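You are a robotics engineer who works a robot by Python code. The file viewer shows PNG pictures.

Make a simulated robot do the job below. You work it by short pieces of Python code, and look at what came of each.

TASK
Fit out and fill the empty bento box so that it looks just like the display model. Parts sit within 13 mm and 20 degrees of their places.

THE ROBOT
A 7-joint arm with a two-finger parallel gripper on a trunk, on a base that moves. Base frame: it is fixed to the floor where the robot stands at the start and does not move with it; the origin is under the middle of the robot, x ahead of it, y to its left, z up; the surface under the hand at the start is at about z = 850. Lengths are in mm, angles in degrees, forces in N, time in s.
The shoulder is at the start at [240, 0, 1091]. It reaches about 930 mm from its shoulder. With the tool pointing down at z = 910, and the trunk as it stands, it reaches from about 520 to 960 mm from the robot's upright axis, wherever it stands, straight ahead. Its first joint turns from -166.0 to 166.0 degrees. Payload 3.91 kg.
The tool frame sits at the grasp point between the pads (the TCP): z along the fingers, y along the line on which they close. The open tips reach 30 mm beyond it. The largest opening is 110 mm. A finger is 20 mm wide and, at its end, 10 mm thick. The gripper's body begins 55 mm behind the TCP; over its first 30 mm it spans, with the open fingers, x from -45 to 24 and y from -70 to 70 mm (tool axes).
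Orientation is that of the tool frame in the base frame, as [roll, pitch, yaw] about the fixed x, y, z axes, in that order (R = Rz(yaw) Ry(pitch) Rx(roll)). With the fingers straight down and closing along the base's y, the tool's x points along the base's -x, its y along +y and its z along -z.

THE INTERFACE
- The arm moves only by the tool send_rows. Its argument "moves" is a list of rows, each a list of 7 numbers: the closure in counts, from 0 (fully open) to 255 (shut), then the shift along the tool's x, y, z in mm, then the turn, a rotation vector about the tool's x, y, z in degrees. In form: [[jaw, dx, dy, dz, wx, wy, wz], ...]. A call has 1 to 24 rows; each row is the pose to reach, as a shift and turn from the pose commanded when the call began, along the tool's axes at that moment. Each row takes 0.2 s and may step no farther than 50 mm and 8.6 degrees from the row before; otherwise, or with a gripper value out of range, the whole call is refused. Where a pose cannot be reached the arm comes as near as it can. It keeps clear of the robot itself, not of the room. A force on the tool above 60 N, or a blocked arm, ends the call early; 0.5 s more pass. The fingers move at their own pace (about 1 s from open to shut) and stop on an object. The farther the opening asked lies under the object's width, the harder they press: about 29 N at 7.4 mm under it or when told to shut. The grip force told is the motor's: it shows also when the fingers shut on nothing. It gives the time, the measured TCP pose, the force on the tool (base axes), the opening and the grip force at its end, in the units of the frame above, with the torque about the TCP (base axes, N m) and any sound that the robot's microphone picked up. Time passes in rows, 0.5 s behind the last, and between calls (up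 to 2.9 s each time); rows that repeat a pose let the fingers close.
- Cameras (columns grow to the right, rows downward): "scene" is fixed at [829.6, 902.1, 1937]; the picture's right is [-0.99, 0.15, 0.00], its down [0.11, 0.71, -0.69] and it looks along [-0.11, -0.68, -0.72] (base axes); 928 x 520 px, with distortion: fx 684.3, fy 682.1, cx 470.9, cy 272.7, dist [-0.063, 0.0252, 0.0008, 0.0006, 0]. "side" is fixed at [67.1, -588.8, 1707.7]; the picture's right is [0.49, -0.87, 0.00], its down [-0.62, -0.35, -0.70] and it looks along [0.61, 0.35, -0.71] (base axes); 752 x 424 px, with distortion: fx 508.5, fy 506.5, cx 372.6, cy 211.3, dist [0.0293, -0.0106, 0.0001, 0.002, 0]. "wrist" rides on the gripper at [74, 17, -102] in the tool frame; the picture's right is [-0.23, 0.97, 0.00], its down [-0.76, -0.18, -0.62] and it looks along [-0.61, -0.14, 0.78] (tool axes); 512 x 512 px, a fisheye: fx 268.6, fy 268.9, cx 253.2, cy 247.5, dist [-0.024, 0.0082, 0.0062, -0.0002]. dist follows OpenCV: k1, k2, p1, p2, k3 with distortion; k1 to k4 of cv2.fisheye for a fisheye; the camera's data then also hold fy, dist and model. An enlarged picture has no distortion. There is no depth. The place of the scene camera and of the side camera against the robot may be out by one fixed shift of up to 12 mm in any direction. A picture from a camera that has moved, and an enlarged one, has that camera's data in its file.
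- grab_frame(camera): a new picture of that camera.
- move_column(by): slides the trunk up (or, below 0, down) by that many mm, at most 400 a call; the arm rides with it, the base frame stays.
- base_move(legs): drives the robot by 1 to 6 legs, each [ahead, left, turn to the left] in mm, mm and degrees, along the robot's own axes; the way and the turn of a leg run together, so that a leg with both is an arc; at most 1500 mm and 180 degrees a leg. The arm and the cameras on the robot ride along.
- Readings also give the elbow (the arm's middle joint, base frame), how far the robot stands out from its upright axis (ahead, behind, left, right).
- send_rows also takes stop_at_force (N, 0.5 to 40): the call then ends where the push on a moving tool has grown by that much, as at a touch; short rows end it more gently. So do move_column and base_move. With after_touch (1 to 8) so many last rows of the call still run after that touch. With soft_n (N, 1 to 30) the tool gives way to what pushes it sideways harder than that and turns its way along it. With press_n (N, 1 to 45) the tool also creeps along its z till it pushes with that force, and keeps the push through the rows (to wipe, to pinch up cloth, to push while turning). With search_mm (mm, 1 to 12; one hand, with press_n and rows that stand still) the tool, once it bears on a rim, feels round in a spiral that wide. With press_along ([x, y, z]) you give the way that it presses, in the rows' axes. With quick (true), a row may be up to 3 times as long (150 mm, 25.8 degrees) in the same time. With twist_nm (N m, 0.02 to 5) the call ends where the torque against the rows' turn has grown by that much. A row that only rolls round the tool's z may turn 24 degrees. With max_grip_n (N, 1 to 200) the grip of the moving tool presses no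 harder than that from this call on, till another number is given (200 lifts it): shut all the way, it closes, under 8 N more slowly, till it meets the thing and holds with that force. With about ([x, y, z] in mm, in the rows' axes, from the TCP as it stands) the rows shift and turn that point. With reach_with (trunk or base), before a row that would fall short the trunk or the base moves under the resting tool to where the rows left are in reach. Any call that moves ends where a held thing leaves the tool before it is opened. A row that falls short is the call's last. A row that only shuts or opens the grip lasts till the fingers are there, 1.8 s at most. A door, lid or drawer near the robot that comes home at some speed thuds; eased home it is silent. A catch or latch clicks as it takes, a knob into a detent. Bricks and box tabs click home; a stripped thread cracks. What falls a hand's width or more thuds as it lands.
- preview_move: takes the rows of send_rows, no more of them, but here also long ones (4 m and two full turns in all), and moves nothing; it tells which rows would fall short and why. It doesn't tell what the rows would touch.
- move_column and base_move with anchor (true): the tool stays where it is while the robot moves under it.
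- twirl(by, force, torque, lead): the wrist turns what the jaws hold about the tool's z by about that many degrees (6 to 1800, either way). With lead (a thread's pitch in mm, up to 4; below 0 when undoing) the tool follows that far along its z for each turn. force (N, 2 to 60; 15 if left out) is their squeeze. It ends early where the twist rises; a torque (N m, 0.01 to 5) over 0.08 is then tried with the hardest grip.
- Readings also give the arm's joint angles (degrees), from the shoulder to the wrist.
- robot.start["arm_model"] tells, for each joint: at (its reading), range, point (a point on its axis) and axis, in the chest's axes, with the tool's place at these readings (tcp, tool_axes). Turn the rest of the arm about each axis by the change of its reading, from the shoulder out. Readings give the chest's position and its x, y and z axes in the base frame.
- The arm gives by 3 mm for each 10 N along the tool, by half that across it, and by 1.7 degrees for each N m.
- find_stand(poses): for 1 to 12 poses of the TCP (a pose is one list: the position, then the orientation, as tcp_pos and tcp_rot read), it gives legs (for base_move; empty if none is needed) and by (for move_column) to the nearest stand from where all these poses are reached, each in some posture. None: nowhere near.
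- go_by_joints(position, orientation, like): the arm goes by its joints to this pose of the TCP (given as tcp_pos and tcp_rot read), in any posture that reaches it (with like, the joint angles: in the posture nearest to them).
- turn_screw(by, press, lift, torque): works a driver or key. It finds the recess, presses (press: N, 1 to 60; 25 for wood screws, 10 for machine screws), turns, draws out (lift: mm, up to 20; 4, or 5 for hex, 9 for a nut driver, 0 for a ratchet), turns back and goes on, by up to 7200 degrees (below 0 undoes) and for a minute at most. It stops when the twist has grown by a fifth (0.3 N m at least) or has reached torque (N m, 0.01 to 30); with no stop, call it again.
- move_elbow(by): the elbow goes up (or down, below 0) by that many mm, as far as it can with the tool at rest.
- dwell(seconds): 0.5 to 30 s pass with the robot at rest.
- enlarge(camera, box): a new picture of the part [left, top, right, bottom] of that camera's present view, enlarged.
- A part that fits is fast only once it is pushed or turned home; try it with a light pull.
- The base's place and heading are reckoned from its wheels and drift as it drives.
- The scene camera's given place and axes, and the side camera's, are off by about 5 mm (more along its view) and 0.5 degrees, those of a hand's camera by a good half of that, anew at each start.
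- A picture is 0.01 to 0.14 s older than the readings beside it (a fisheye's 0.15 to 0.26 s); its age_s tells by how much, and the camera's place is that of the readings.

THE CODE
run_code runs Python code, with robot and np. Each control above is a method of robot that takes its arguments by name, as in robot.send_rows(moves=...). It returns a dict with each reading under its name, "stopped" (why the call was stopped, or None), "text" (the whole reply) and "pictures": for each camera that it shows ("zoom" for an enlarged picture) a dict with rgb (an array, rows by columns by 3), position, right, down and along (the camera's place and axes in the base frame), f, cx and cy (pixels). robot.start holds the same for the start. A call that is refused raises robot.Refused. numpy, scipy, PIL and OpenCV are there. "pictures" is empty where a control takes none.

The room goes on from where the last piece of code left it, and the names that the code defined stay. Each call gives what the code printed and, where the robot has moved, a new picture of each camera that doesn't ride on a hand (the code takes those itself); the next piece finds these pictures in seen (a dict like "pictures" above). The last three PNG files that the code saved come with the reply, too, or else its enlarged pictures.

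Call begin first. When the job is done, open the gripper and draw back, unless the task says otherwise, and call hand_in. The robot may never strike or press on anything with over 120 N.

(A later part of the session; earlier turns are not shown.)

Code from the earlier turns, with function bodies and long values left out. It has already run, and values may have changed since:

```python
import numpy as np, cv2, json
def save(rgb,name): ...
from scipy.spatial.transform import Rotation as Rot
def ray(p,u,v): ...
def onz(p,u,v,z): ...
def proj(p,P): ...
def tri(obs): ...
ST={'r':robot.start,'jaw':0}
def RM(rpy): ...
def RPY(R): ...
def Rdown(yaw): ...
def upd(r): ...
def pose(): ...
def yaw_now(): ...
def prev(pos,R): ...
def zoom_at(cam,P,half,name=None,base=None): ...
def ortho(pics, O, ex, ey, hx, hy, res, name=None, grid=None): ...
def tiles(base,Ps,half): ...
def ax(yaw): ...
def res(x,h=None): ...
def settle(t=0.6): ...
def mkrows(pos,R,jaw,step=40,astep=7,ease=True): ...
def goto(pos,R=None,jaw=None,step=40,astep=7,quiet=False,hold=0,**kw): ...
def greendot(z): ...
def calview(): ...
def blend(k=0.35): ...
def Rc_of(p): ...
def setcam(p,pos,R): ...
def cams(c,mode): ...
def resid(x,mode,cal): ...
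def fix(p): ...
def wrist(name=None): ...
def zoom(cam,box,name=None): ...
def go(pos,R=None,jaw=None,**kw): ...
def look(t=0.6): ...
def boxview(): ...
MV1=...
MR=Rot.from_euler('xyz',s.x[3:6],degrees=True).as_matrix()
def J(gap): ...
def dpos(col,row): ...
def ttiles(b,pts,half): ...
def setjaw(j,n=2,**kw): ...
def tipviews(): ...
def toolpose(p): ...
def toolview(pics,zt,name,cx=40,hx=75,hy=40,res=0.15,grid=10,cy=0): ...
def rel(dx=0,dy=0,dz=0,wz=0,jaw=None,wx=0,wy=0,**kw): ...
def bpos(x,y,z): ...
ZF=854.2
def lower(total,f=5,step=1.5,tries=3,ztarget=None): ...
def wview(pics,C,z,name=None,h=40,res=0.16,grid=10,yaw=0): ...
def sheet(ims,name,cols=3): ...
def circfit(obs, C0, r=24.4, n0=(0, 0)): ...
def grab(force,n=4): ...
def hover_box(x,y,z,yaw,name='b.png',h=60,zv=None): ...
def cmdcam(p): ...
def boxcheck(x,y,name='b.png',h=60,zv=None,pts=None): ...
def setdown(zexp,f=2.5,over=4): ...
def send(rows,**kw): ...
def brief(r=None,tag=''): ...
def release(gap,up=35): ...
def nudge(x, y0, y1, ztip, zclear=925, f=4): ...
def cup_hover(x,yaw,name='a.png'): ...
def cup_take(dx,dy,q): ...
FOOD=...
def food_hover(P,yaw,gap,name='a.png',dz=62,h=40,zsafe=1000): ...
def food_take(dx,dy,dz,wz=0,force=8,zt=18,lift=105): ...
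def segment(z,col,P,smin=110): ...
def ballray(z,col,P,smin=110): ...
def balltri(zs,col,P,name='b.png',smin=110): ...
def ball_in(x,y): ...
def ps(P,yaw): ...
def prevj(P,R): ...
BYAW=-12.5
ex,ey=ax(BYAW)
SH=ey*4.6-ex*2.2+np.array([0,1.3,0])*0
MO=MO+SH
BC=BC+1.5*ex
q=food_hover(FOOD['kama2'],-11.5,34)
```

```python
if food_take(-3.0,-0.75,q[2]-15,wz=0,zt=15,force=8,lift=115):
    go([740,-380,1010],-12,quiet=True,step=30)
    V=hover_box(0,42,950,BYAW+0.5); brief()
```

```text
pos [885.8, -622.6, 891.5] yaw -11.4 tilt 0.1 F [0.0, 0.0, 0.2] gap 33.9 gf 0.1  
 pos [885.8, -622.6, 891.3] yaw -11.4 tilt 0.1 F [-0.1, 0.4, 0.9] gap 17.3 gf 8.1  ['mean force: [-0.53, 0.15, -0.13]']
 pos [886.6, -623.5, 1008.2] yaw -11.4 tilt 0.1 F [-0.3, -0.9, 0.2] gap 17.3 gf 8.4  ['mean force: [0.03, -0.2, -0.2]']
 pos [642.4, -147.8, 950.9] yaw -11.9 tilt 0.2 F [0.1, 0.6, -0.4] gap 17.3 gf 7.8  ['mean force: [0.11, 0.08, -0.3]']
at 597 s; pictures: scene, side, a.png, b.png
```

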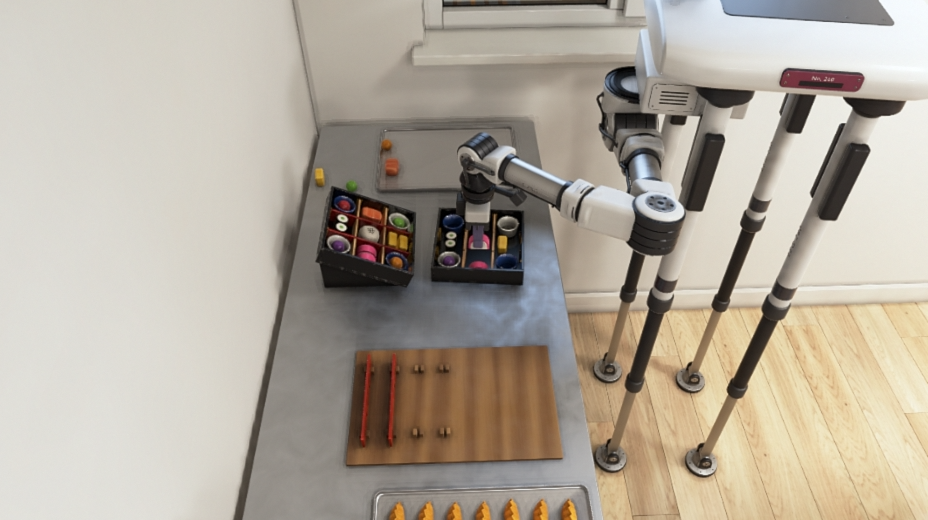

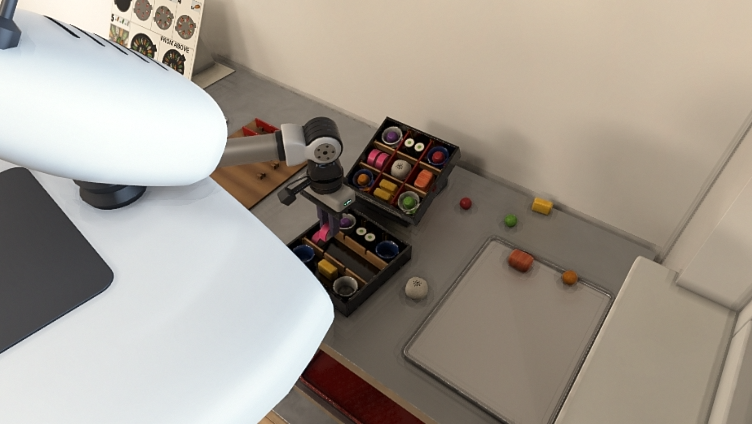

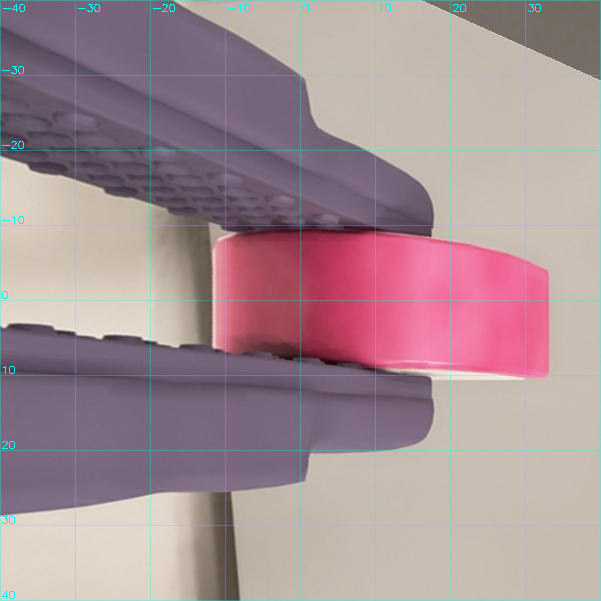

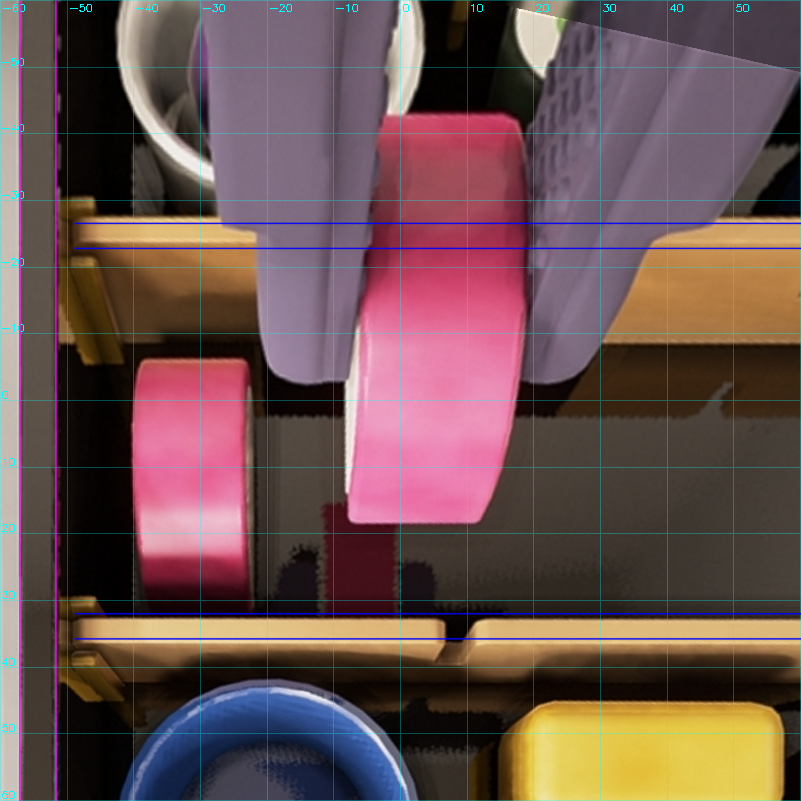

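```python
go(bpos(0.3,42,950),quiet=True)
r=setdown(898.0)
if abs(pose()[0][2]-898.0)<3:
    release(22.3,up=40)
    nudge(0,18.5,32.4,ZF+5,zclear=935)
    rel(dz=-20,dy=-10,quiet=True)
    V=boxcheck(0,63,'b.png',h=45,zv=ZF+27,pts=[bpos(0,63,ZF+27)])
    rel(dz=-40,quiet=True)
    go([720,-380,1020],40,jaw=J(50),quiet=True)
    q=food_hover([806,-516,880],81,50)
    ortho(MV1[:-1],(MO-SH+[0,0,5.8])+MR@np.array([0,-63.5,-14]),-MR[:,1],-MR[:,0],40,40,40/300.,'c.png',grid=10)
```

```text
REBASED pos [646.1, -147.0, 897.2] yaw -11.9 tilt 0.2 F [0.0, 0.9, 0.6] gap 17.3 gf 8.0 STOP stopped in row 13: the force on the tool changed by as much as was ask 
setdown z 897.2 expected 898.0 [-0.08, 0.53, 0.07] True
 pos [646.1, -147.1, 897.2] yaw -11.9 tilt 0.2 F [0.7, 0.2, 0.0] gap 22.6 gf 0.0  ['mean force: [-0.01, -0.06, 0.18]']
 pos [642.6, -155.7, 889.5] yaw -11.9 tilt 0.2 F [0.9, 0.1, -0.3] gap 0.0 gf 12.0  
 pos [805.3, -515.4, 943.6] yaw 80.8 tilt 0.2 F [-0.4, -1.6, 0.1] gap 50.4 gf 0.0  
in tool [ 1.3  0.1 62.9] tool z 942.8665539573695
at 626 s; pictures: scene, side, b.png, a.png, c.png
```

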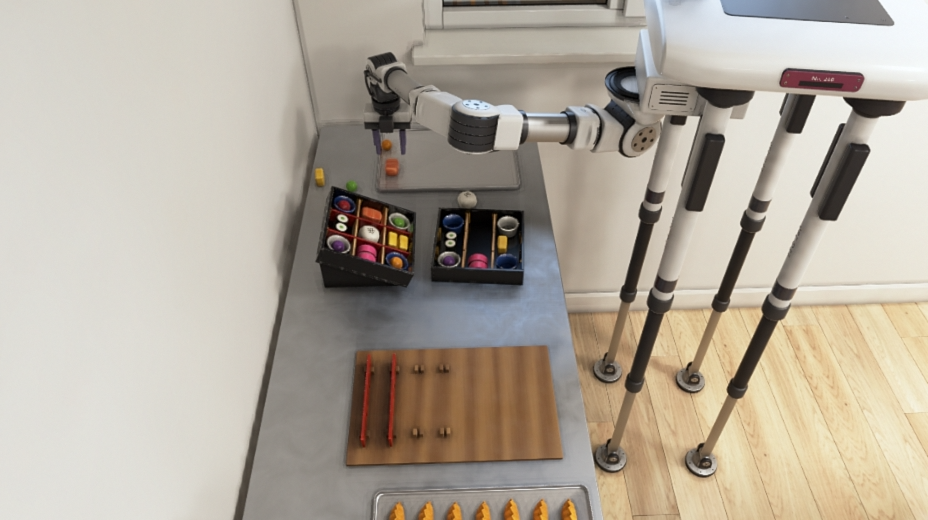

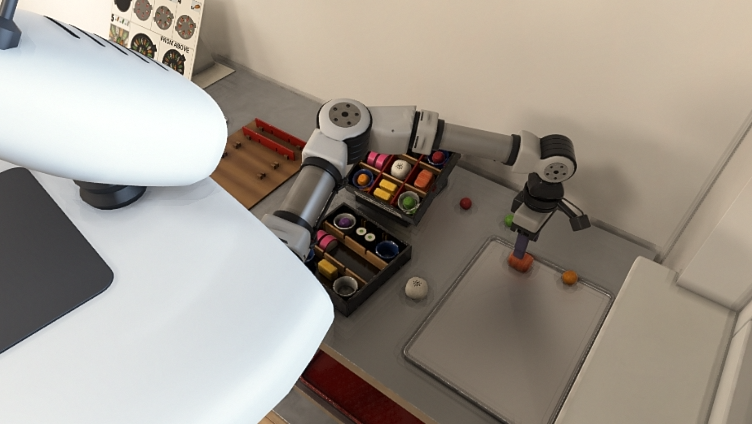

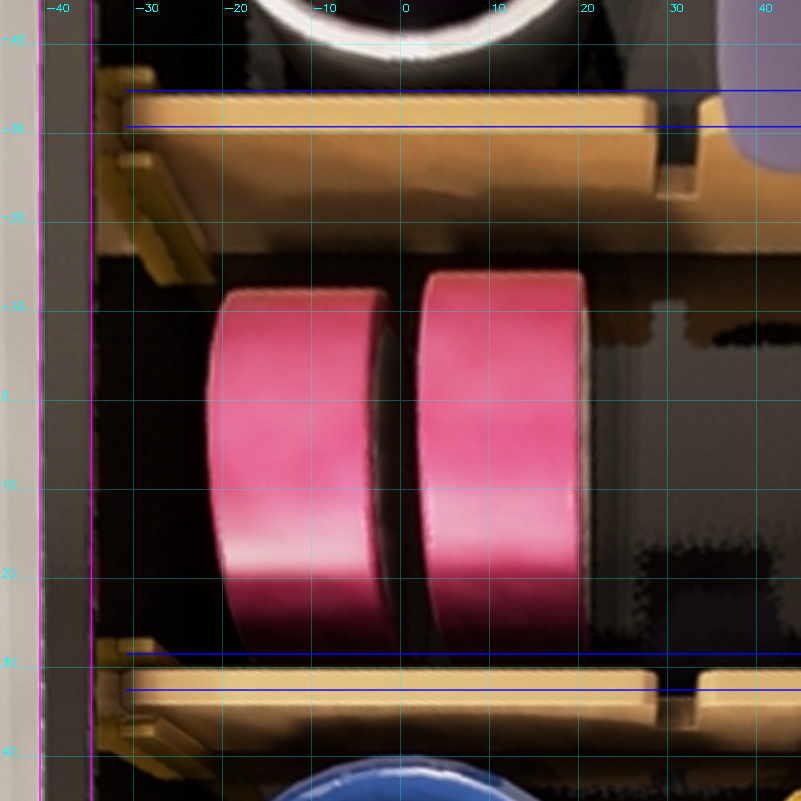

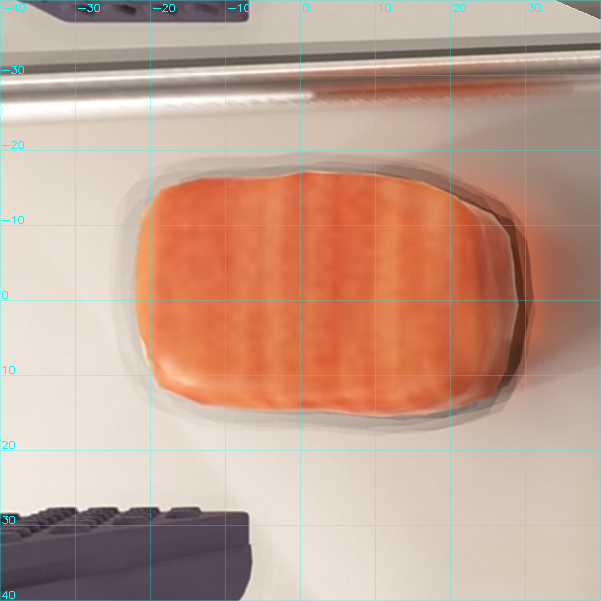

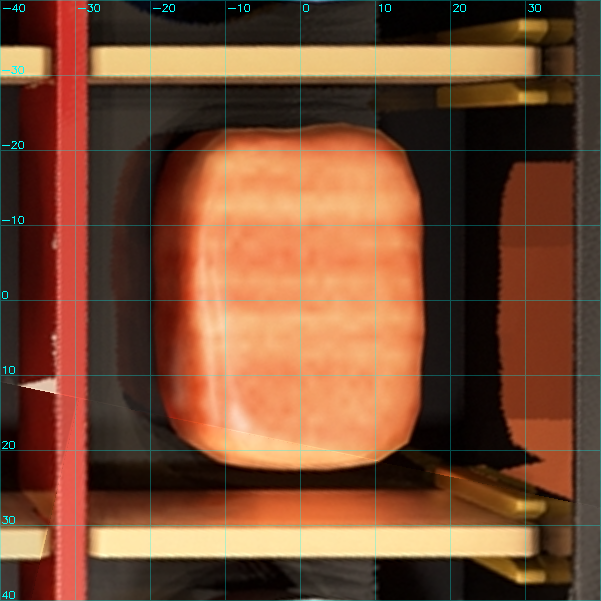

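```python
setjaw(J(44))
if food_take(1.0,-1.8,q[2]-16,wz=0,zt=16,force=8,lift=115):
    go([720,-380,1010],130,quiet=True,step=30)
    V=hover_box(0,-61.8,950,BYAW+180.5); brief()
```

```text
pos [807.3, -516.6, 895.1] yaw 80.8 tilt 0.2 F [-0.4, -0.1, 0.1] gap 44.2 gf 0.1  
 pos [807.4, -516.6, 895.4] yaw 80.8 tilt 0.2 F [0.2, -0.2, -0.5] gap 32.2 gf 6.6  ['mean force: [0.22, 0.25, -0.14]']
 pos [809.2, -517.0, 1010.7] yaw 80.8 tilt 0.2 F [-0.7, 0.0, -0.4] gap 32.2 gf 7.3  ['mean force: [0.14, 0.45, -0.38]']
 pos [621.1, -248.3, 950.7] yaw 167.9 tilt 0.4 F [-0.1, 0.2, 0.3] gap 32.2 gf 6.5  ['mean force: [0.13, 0.27, -0.29]']
at 644 s; pictures: scene, side, a.png, b.png
```

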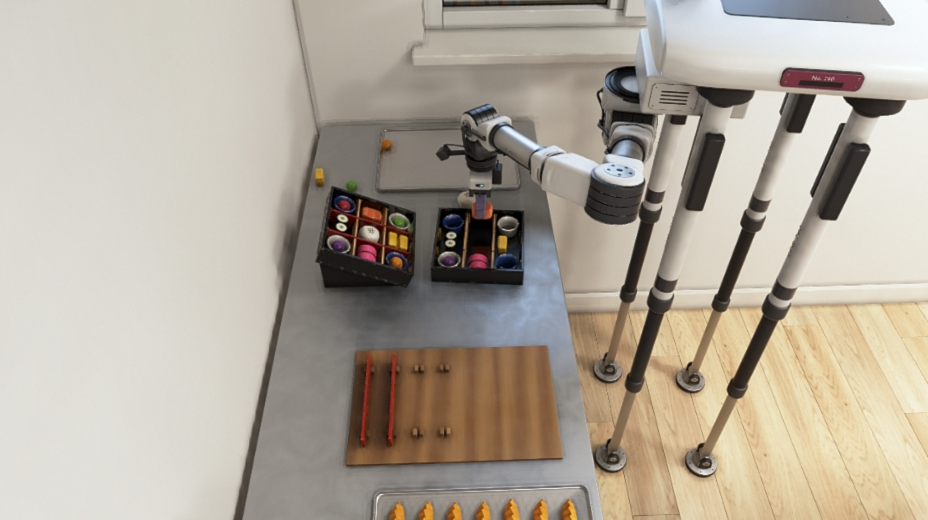

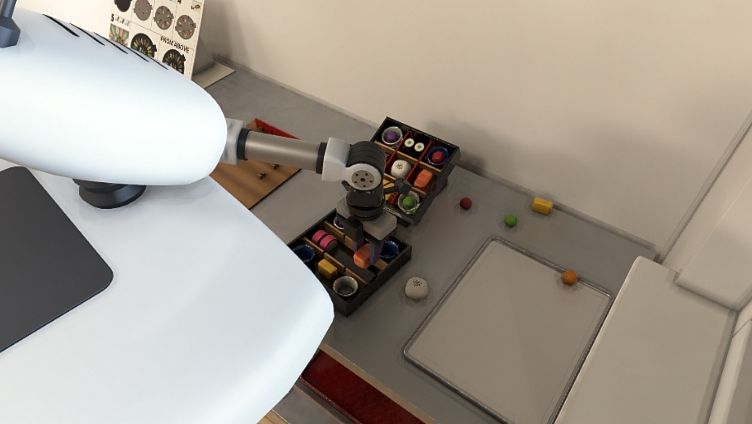

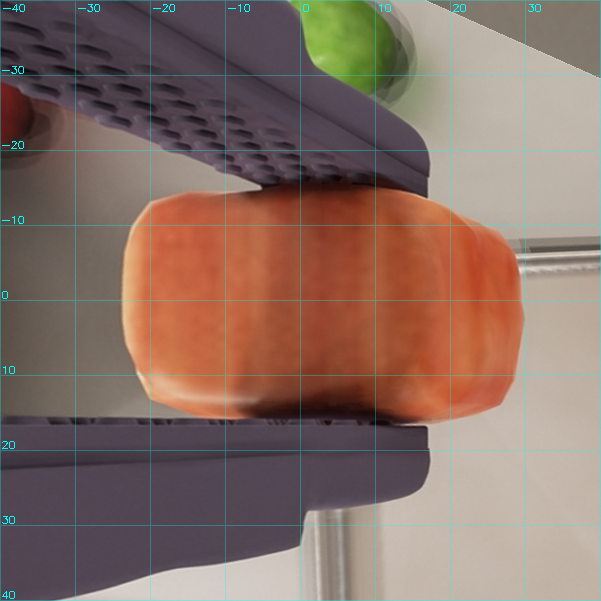

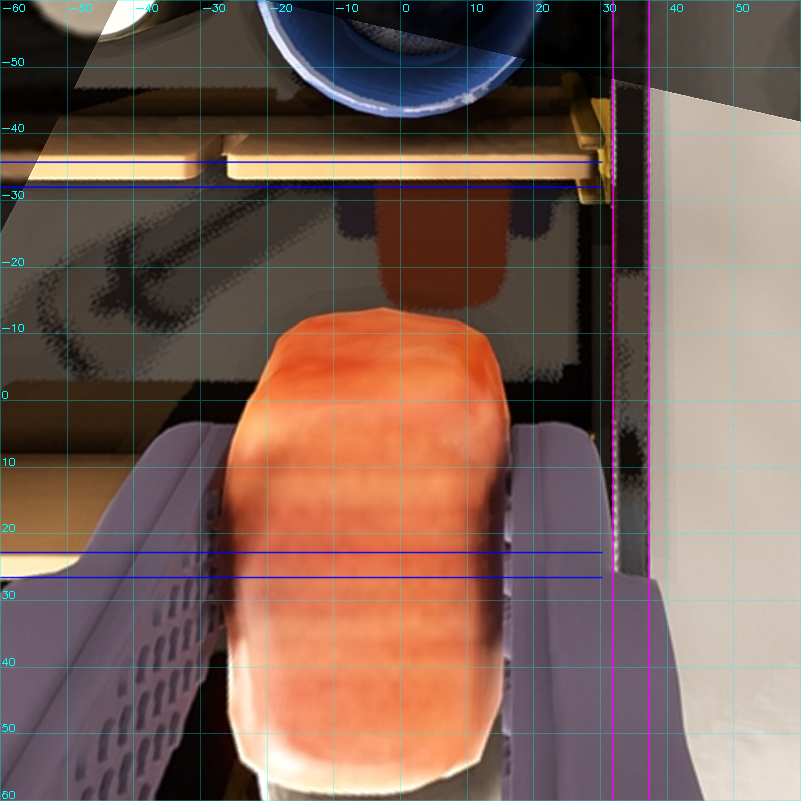

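```python
go(bpos(2.7,-62.3,950),quiet=True)
r=setdown(897.0)
if abs(pose()[0][2]-897.0)<3:
    release(37,up=45)
    rel(dz=-30,dx=-15,jaw=J(70),quiet=True)
    V=boxcheck(0,-63,'b.png',h=45,zv=ZF+22,pts=[bpos(0,-63,ZF+27)])
    rel(dz=-30,quiet=True)
    go([720,-380,1020],80,jaw=J(44),quiet=True)
    q=food_hover(FOOD['orange'],0,44,dz=70)
```

```text
REBASED pos [622.5, -250.3, 899.3] yaw 167.9 tilt 0.4 F [0.1, 0.0, 0.1] gap 32.2 gf 6.8 STOP stopped in row 11: the force on the tool changed by as much as was ask 
setdown z 899.3 expected 897.0 [0.32, -0.35, -0.03] True
 pos [622.5, -250.3, 899.3] yaw 167.9 tilt 0.4 F [-0.3, -0.1, -0.3] gap 37.2 gf 0.0  ['mean force: [0.16, 0.09, 0.08]']
 pos [813.7, -615.3, 936.9] yaw 0.3 tilt 0.2 F [0.8, -0.3, -0.3] gap 44.1 gf 0.1  
in tool [ 1.2  0.6 69.6] tool z 936.6012038893923
at 666 s; pictures: scene, side, b.png, a.png
```

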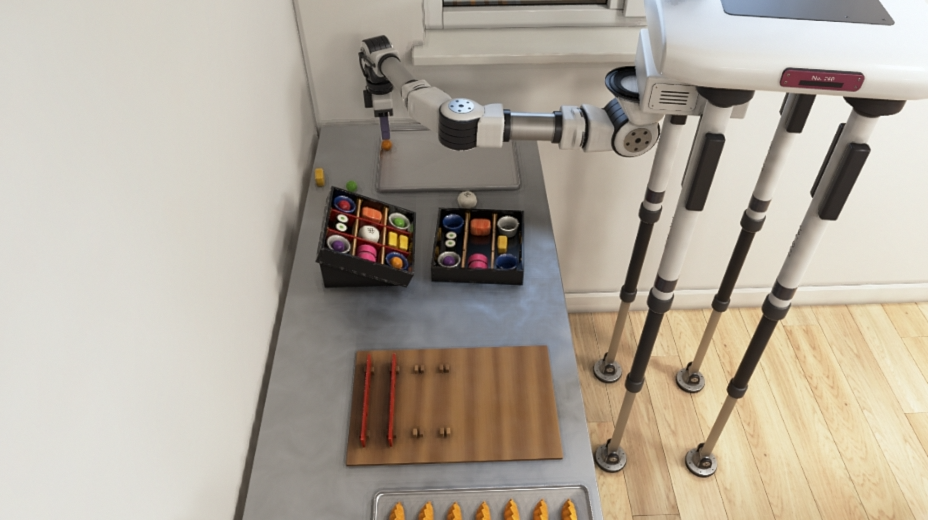

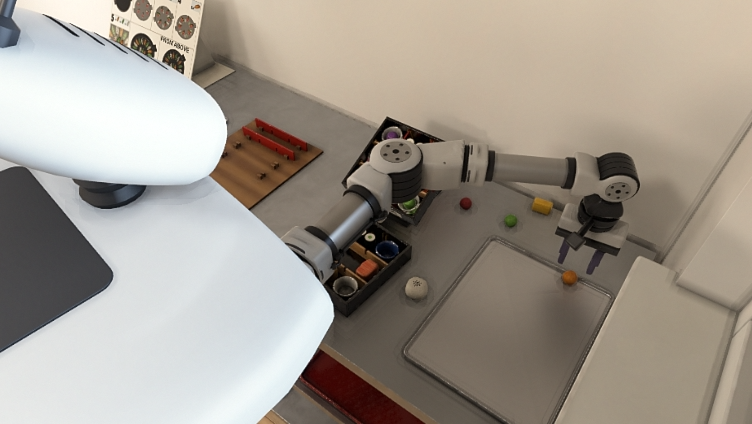

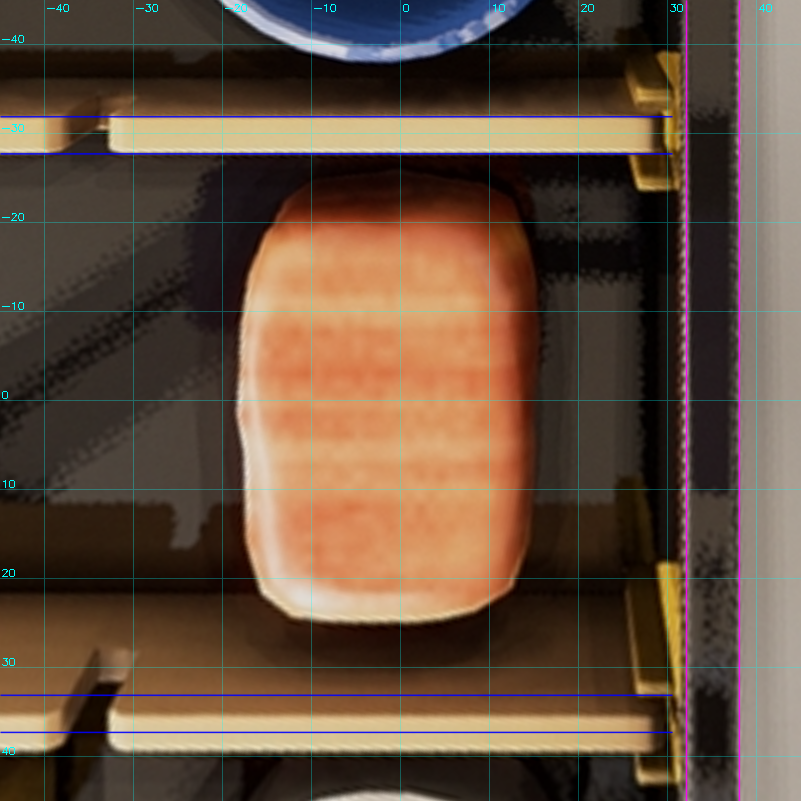

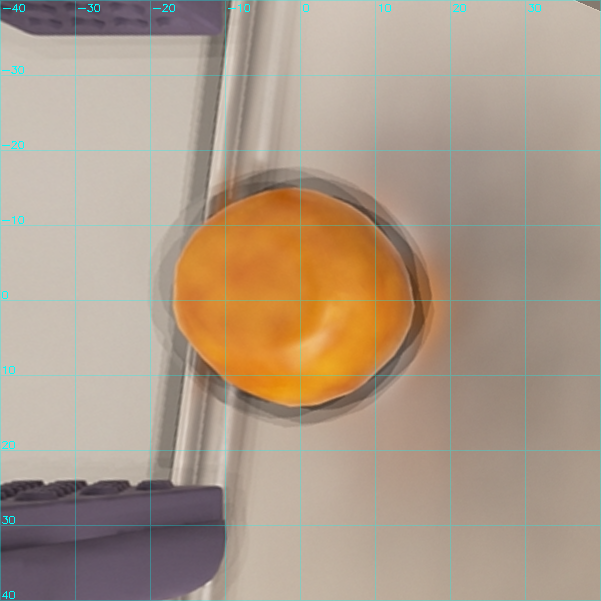

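```python
if food_take(-0.7,-0.4,q[2]-27,zt=27,force=7,lift=115):
    go([740,-380,1010],-5,quiet=True,step=30)
    V=hover_box(-63,63,945,BYAW+0.5); brief()
```

```text
pos [816.1, -614.7, 893.7] yaw 0.3 tilt 0.2 F [0.2, 0.1, 0.3] gap 44.1 gf 0.1  
 pos [816.2, -614.7, 893.5] yaw 0.3 tilt 0.2 F [-0.2, -0.6, -0.3] gap 26.6 gf 7.0  ['mean force: [-0.11, 0.41, -0.04]']
 pos [816.0, -613.9, 1009.0] yaw 0.3 tilt 0.2 F [1.2, 0.3, -0.6] gap 26.6 gf 8.1  ['mean force: [0.32, 0.04, 0.1]']
 pos [587.0, -112.2, 945.4] yaw -11.9 tilt 0.3 F [0.2, -0.1, -0.3] gap 26.6 gf 7.0  ['mean force: [-0.09, 0.07, 0.07]']
at 683 s; pictures: scene, side, a.png, b.png
```

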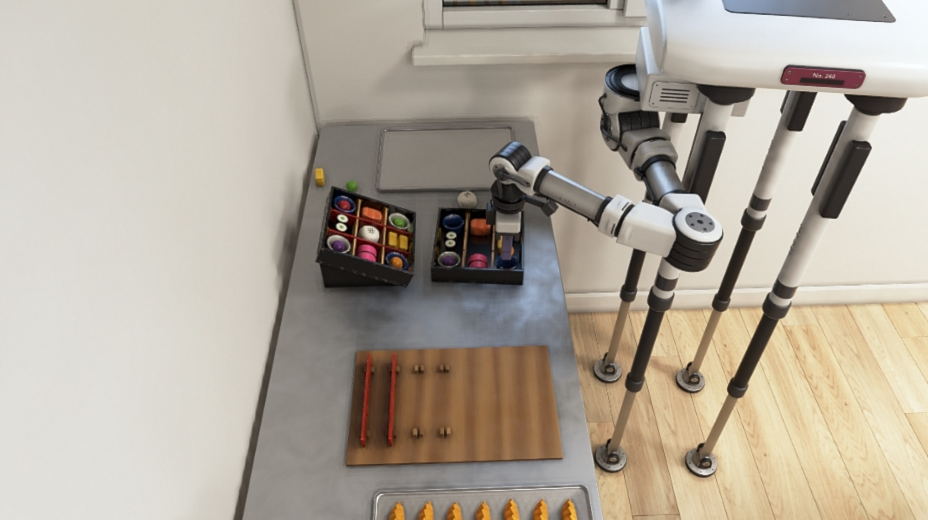

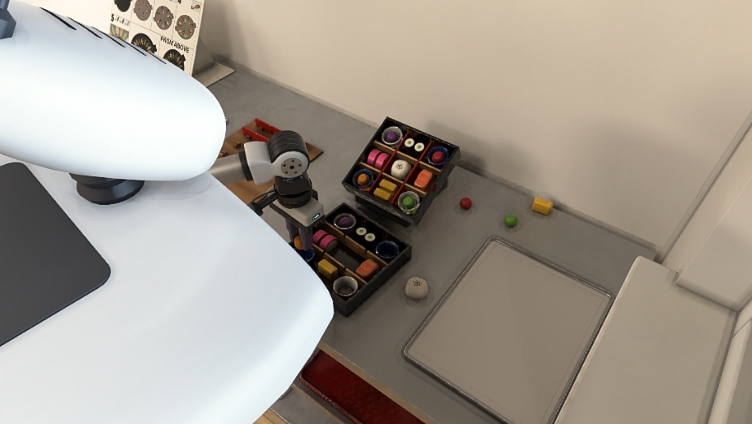

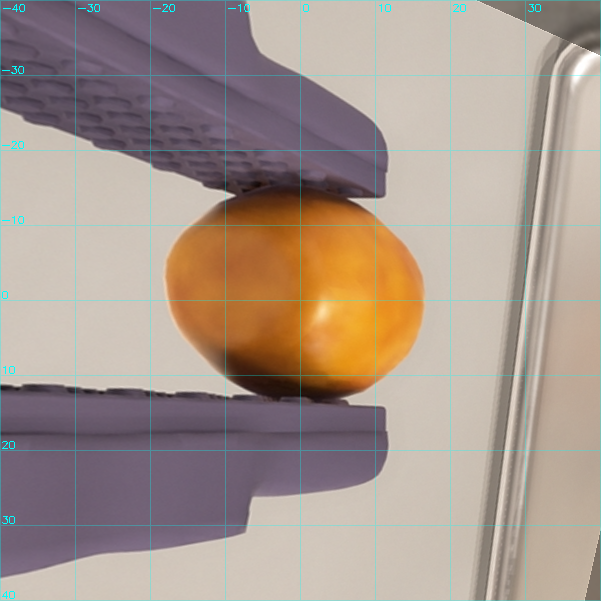

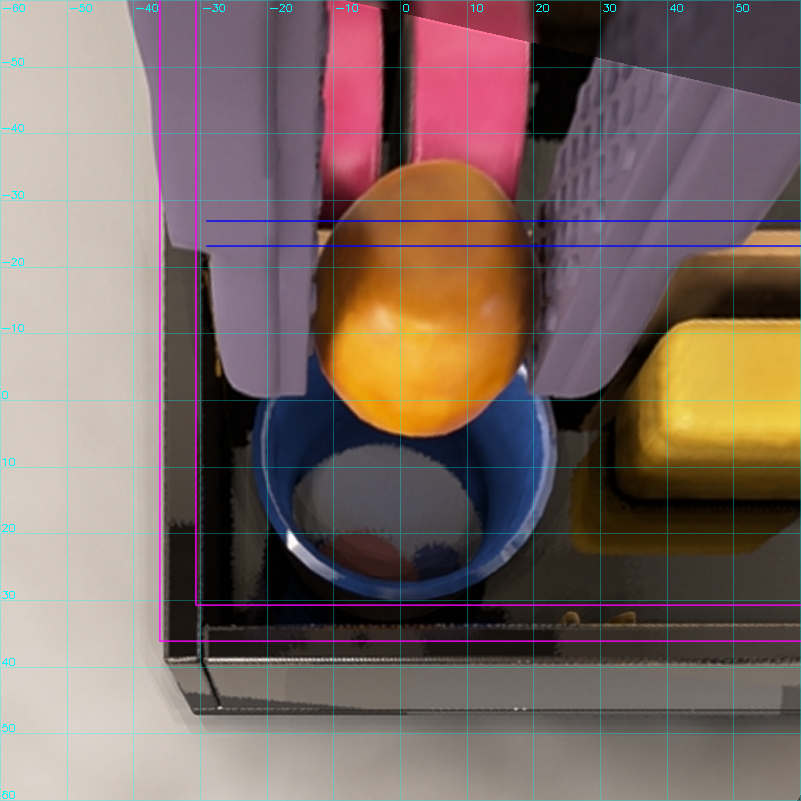

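```python
ball_in(-65.2,61.7)
rel(dz=-50,quiet=True)
def Rtilt(yaw,t):  # lean the wrist toward the camera side by t degrees (about the closing axis)
    return Rdown(yaw)@Rot.from_euler('y',-t,degrees=True).as_matrix()
R=Rtilt(83,18); print(R[:,2]*100)
print(prevj(FOOD['red']-R[:,2]*25,R))
```

```text
REBASED pos [585.5, -115.1, 913.9] yaw -11.9 tilt 0.3 F [0.0, 0.5, 0.7] gap 26.6 gf 7.2 STOP stopped in row 10: the force on the tool changed by as much as was ask 
 pos [585.5, -115.1, 913.9] yaw -11.9 tilt 0.3 F [-0.3, 0.0, 0.2] gap 26.6 gf 7.3  ['mean force: [-0.03, 0.52, 0.34]']
 pos [586.0, -113.5, 915.8] yaw -12.0 tilt 0.0 F [-0.1, -0.2, -0.1] gap 32.3 gf 0.1  ['mean force: [0.14, -0.15, 0.12]']
[  3.8  30.7 -95.1]
every row is in reach
at 696 s; pictures: scene, side, a.png, b.png
```

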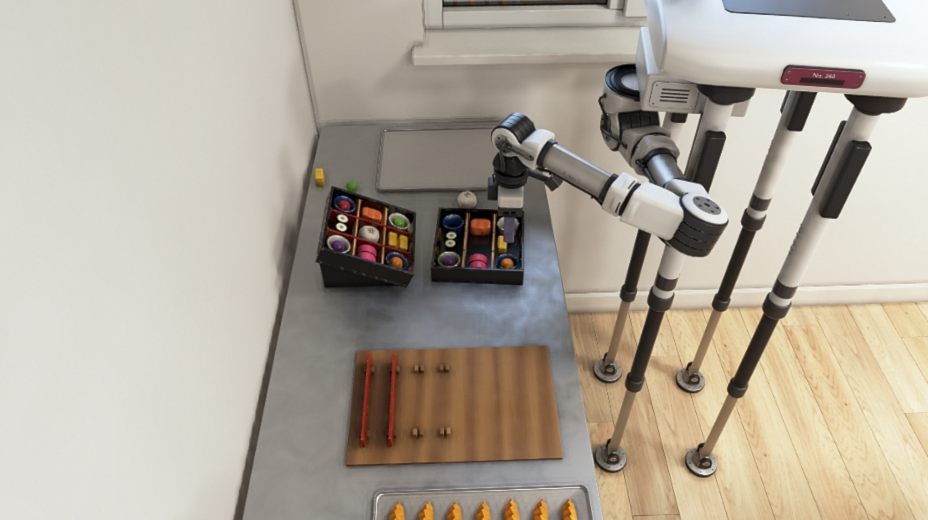

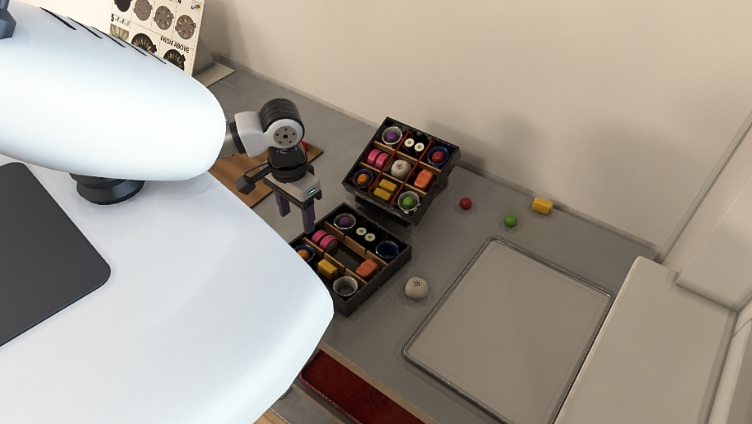

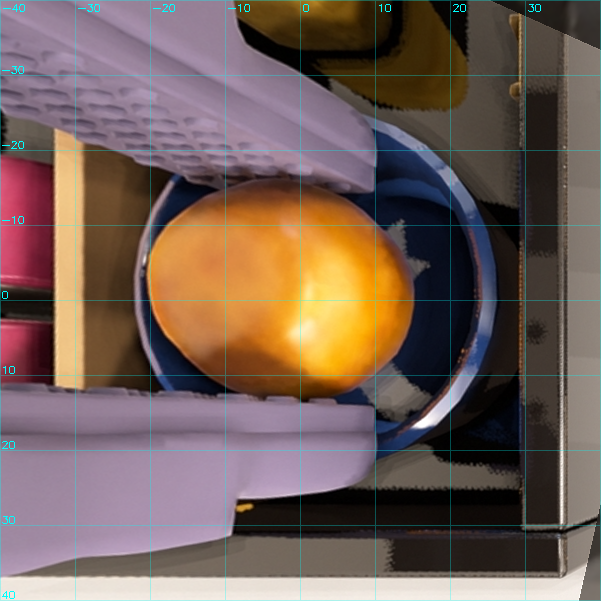

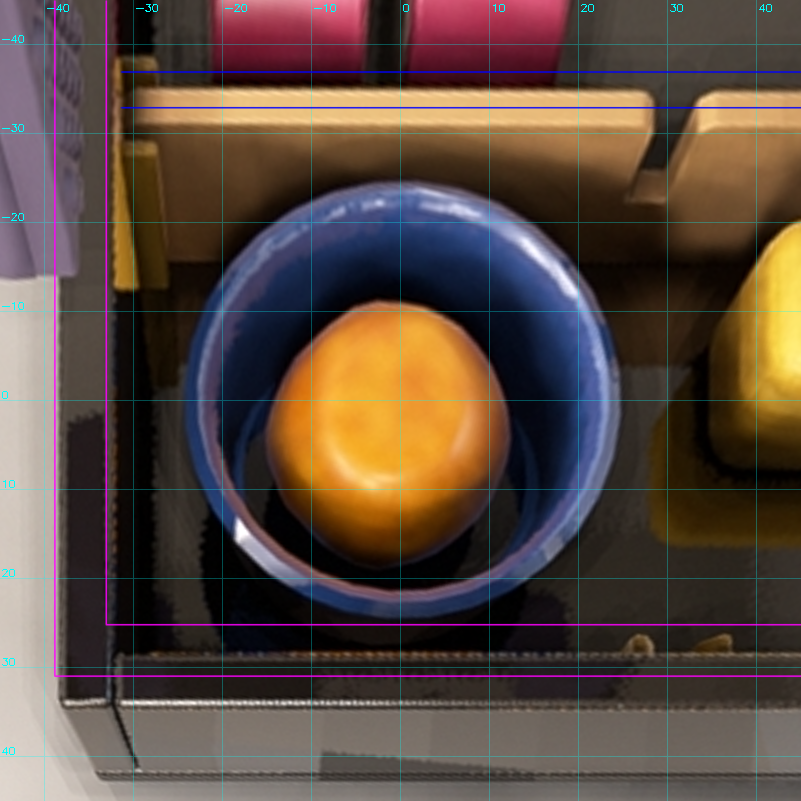

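```python
go([740,-380,1030],40,jaw=J(44),quiet=True)
P=FOOD['red'].copy(); P[2]=862.5
go(P-R[:,2]*170,R,step=30,quiet=True); look()
go(P-R[:,2]*72,R,step=15,stop_at_force=5)
b=look(); save(b['rgb'],'b.png'); Pt,Rt=toolpose(b); q=Rt.T@(P-Pt); print(q)
V=[b]+ttiles(b,[q],70); toolview(V,q[2],'a.png',cx=0,hx=40,hy=40,res=40/300.)
zoom_at('side',[900,-350,960],60,'c.png')
```

```text
pos [914.2, -369.9, 932.0] yaw 82.9 tilt 18.1 F [0.7, 0.3, -0.4] gap 43.9 gf 0.1  
[ 0.2  0.6 72.8]
at 707 s; pictures: scene, side, b.png, a.png, c.png
```

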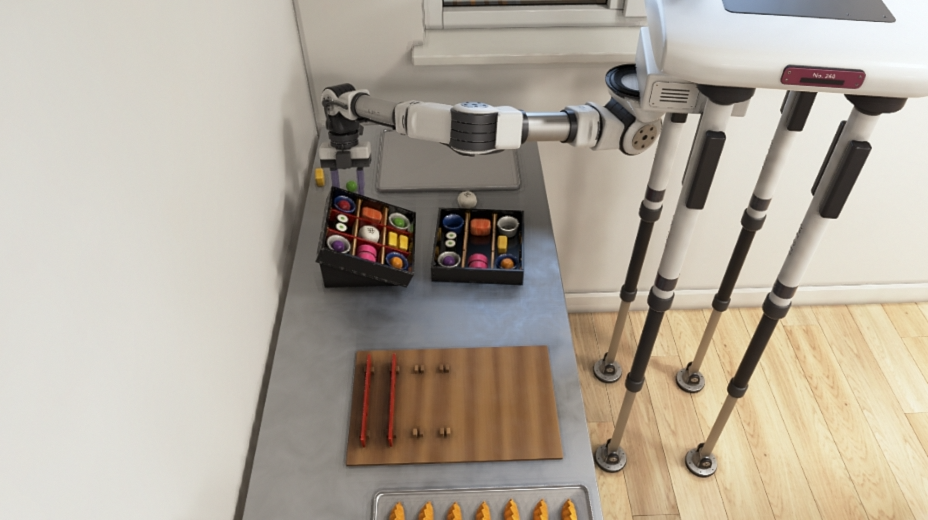

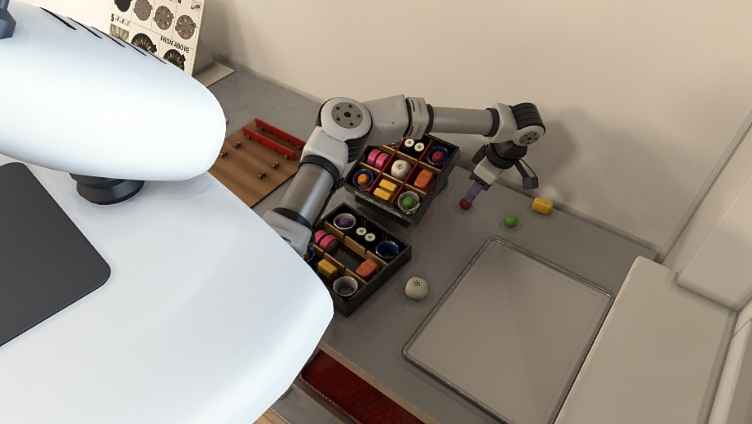

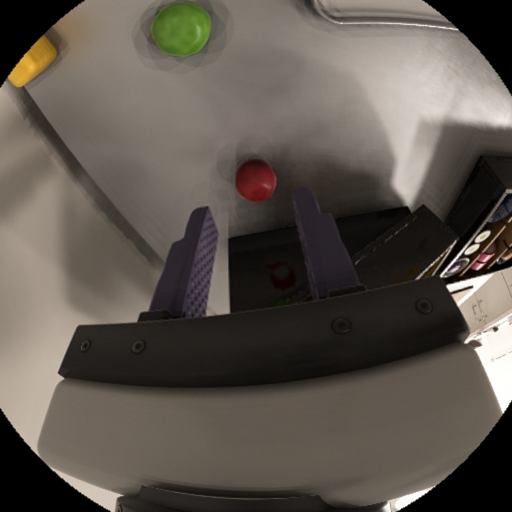

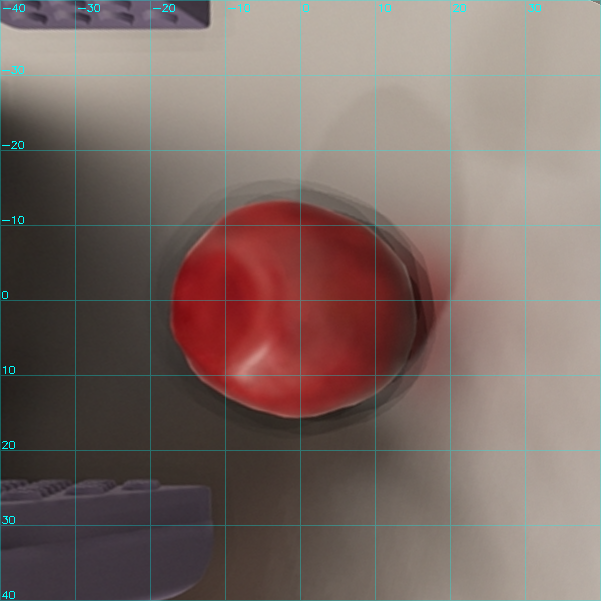

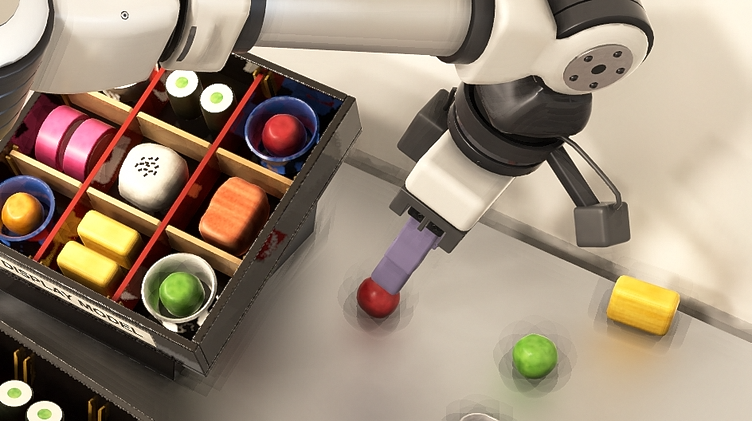

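```python
def vert_setdown(zexp,f=2.0):
    p,R=ST['cmd']
    r=go([p[0],p[1],zexp+7],step=6,stop_at_force=4,quiet=True)
    if not r['stopped']: r=go([p[0],p[1],zexp-4],step=1,stop_at_force=f,quiet=True)
    settle(0.5); print('down at',pose()[0][2],'expected',zexp,bool(r['stopped'])); return r
rel(-0.6,1.2,0,quiet=True)
r=rel(dz=q[2]-24.5,step=6,stop_at_force=3.5)
if not r['stopped']:
    grab(7); zg=ST['cmd'][0][2]
    rel(dz=-40,step=8,quiet=True)
    STG=np.array([810,-385,862.5])
    Pg=STG-R[:,2]*24.5
    go([Pg[0],Pg[1],zg+40],step=20,quiet=True)
    vert_setdown(zg)
    setjaw(J(44),3); rel(dz=-60,step=10,quiet=True)
    go([810,-395,960],83,quiet=True)
    go([810,-385,935],83)
    b=look(); Pt,Rt=toolpose(b); q=Rt.T@(STG-Pt); print(q)
    V=[b]+ttiles(b,[q],70); toolview(V,q[2],'a.png',cx=0,hx=40,hy=40,res=40/300.)
```

```text
pos [916.0, -355.0, 886.3] yaw 82.9 tilt 18.1 F [-0.4, -0.3, 0.4] gap 43.9 gf 0.0  
 pos [916.0, -355.2, 886.3] yaw 82.9 tilt 18.1 F [-0.2, -0.5, 0.0] gap 26.1 gf 6.9  ['mean force: [0.02, 0.34, -0.42]']
REBASED pos [809.6, -393.2, 886.2] yaw 82.9 tilt 18.1 F [-0.9, -0.4, -0.2] gap 26.1 gf 7.3 STOP stopped in row 9: the force on the tool changed by as much as was aske 
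down at 886.2 expected 885.540540730376 True
 pos [810.7, -387.1, 934.7] yaw 82.9 tilt 0.1 F [0.2, -0.4, 0.1] gap 44.4 gf 0.0  
[-1.2  1.9 72.1]
at 727 s; pictures: scene, side, a.png
```

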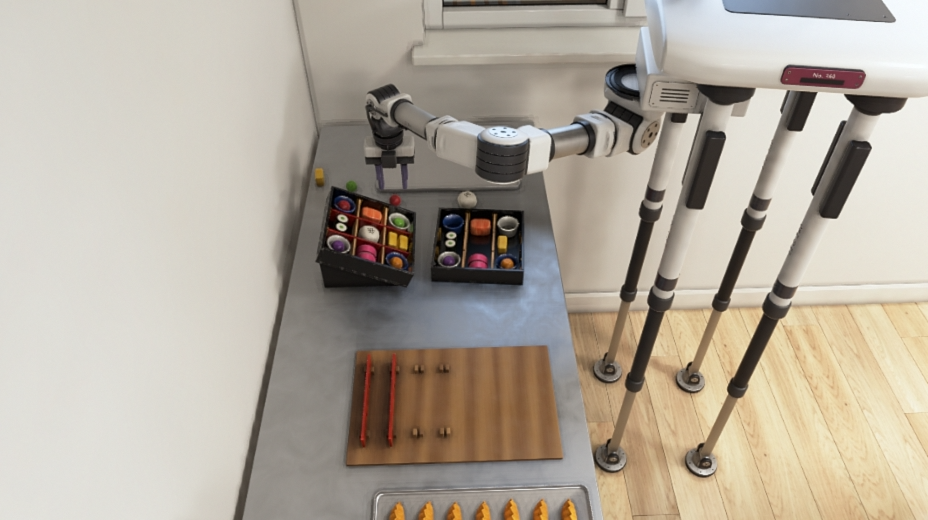

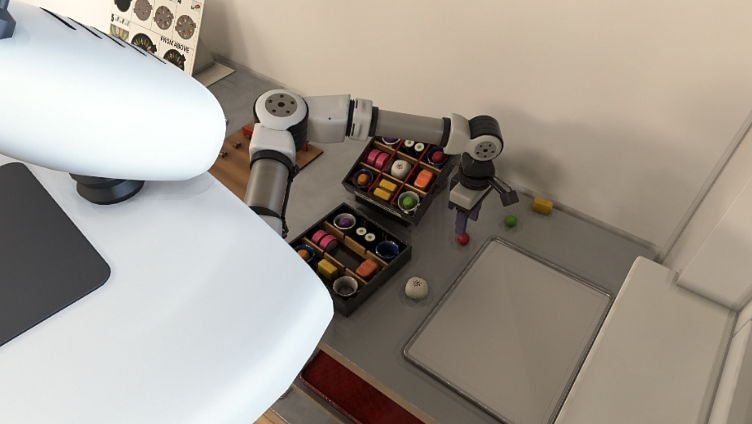

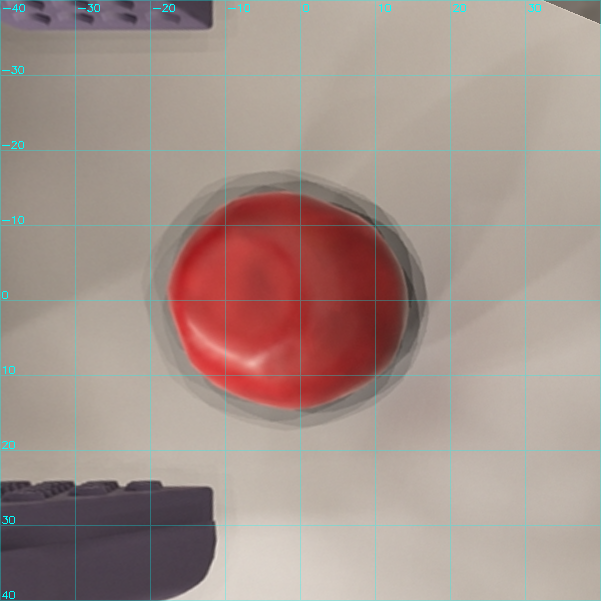

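```python
if food_take(-1.5,0,q[2]-26.5,zt=27,force=7,lift=115):
    go([730,-340,1005],78,quiet=True,step=30)
    V=hover_box(63,-63,945,BYAW+90.5); brief()
```

```text
pos [809.3, -384.0, 888.2] yaw 82.9 tilt 0.1 F [0.5, 0.3, 0.3] gap 44.4 gf 0.1  
 pos [809.3, -384.1, 888.1] yaw 82.8 tilt 0.1 F [0.2, -0.2, 0.2] gap 25.7 gf 6.2  ['mean force: [-0.14, 0.23, 0.27]']
 pos [811.2, -385.7, 1004.8] yaw 82.8 tilt 0.1 F [-0.4, 0.4, 0.2] gap 25.7 gf 6.5  ['mean force: [0.23, 0.06, -0.14]']
 pos [683.6, -263.6, 944.2] yaw 78.0 tilt 0.1 F [0.0, 0.3, -0.2] gap 25.7 gf 6.1  ['mean force: [0.04, 0.19, -0.12]']
at 742 s; pictures: scene, side, a.png, b.png
```

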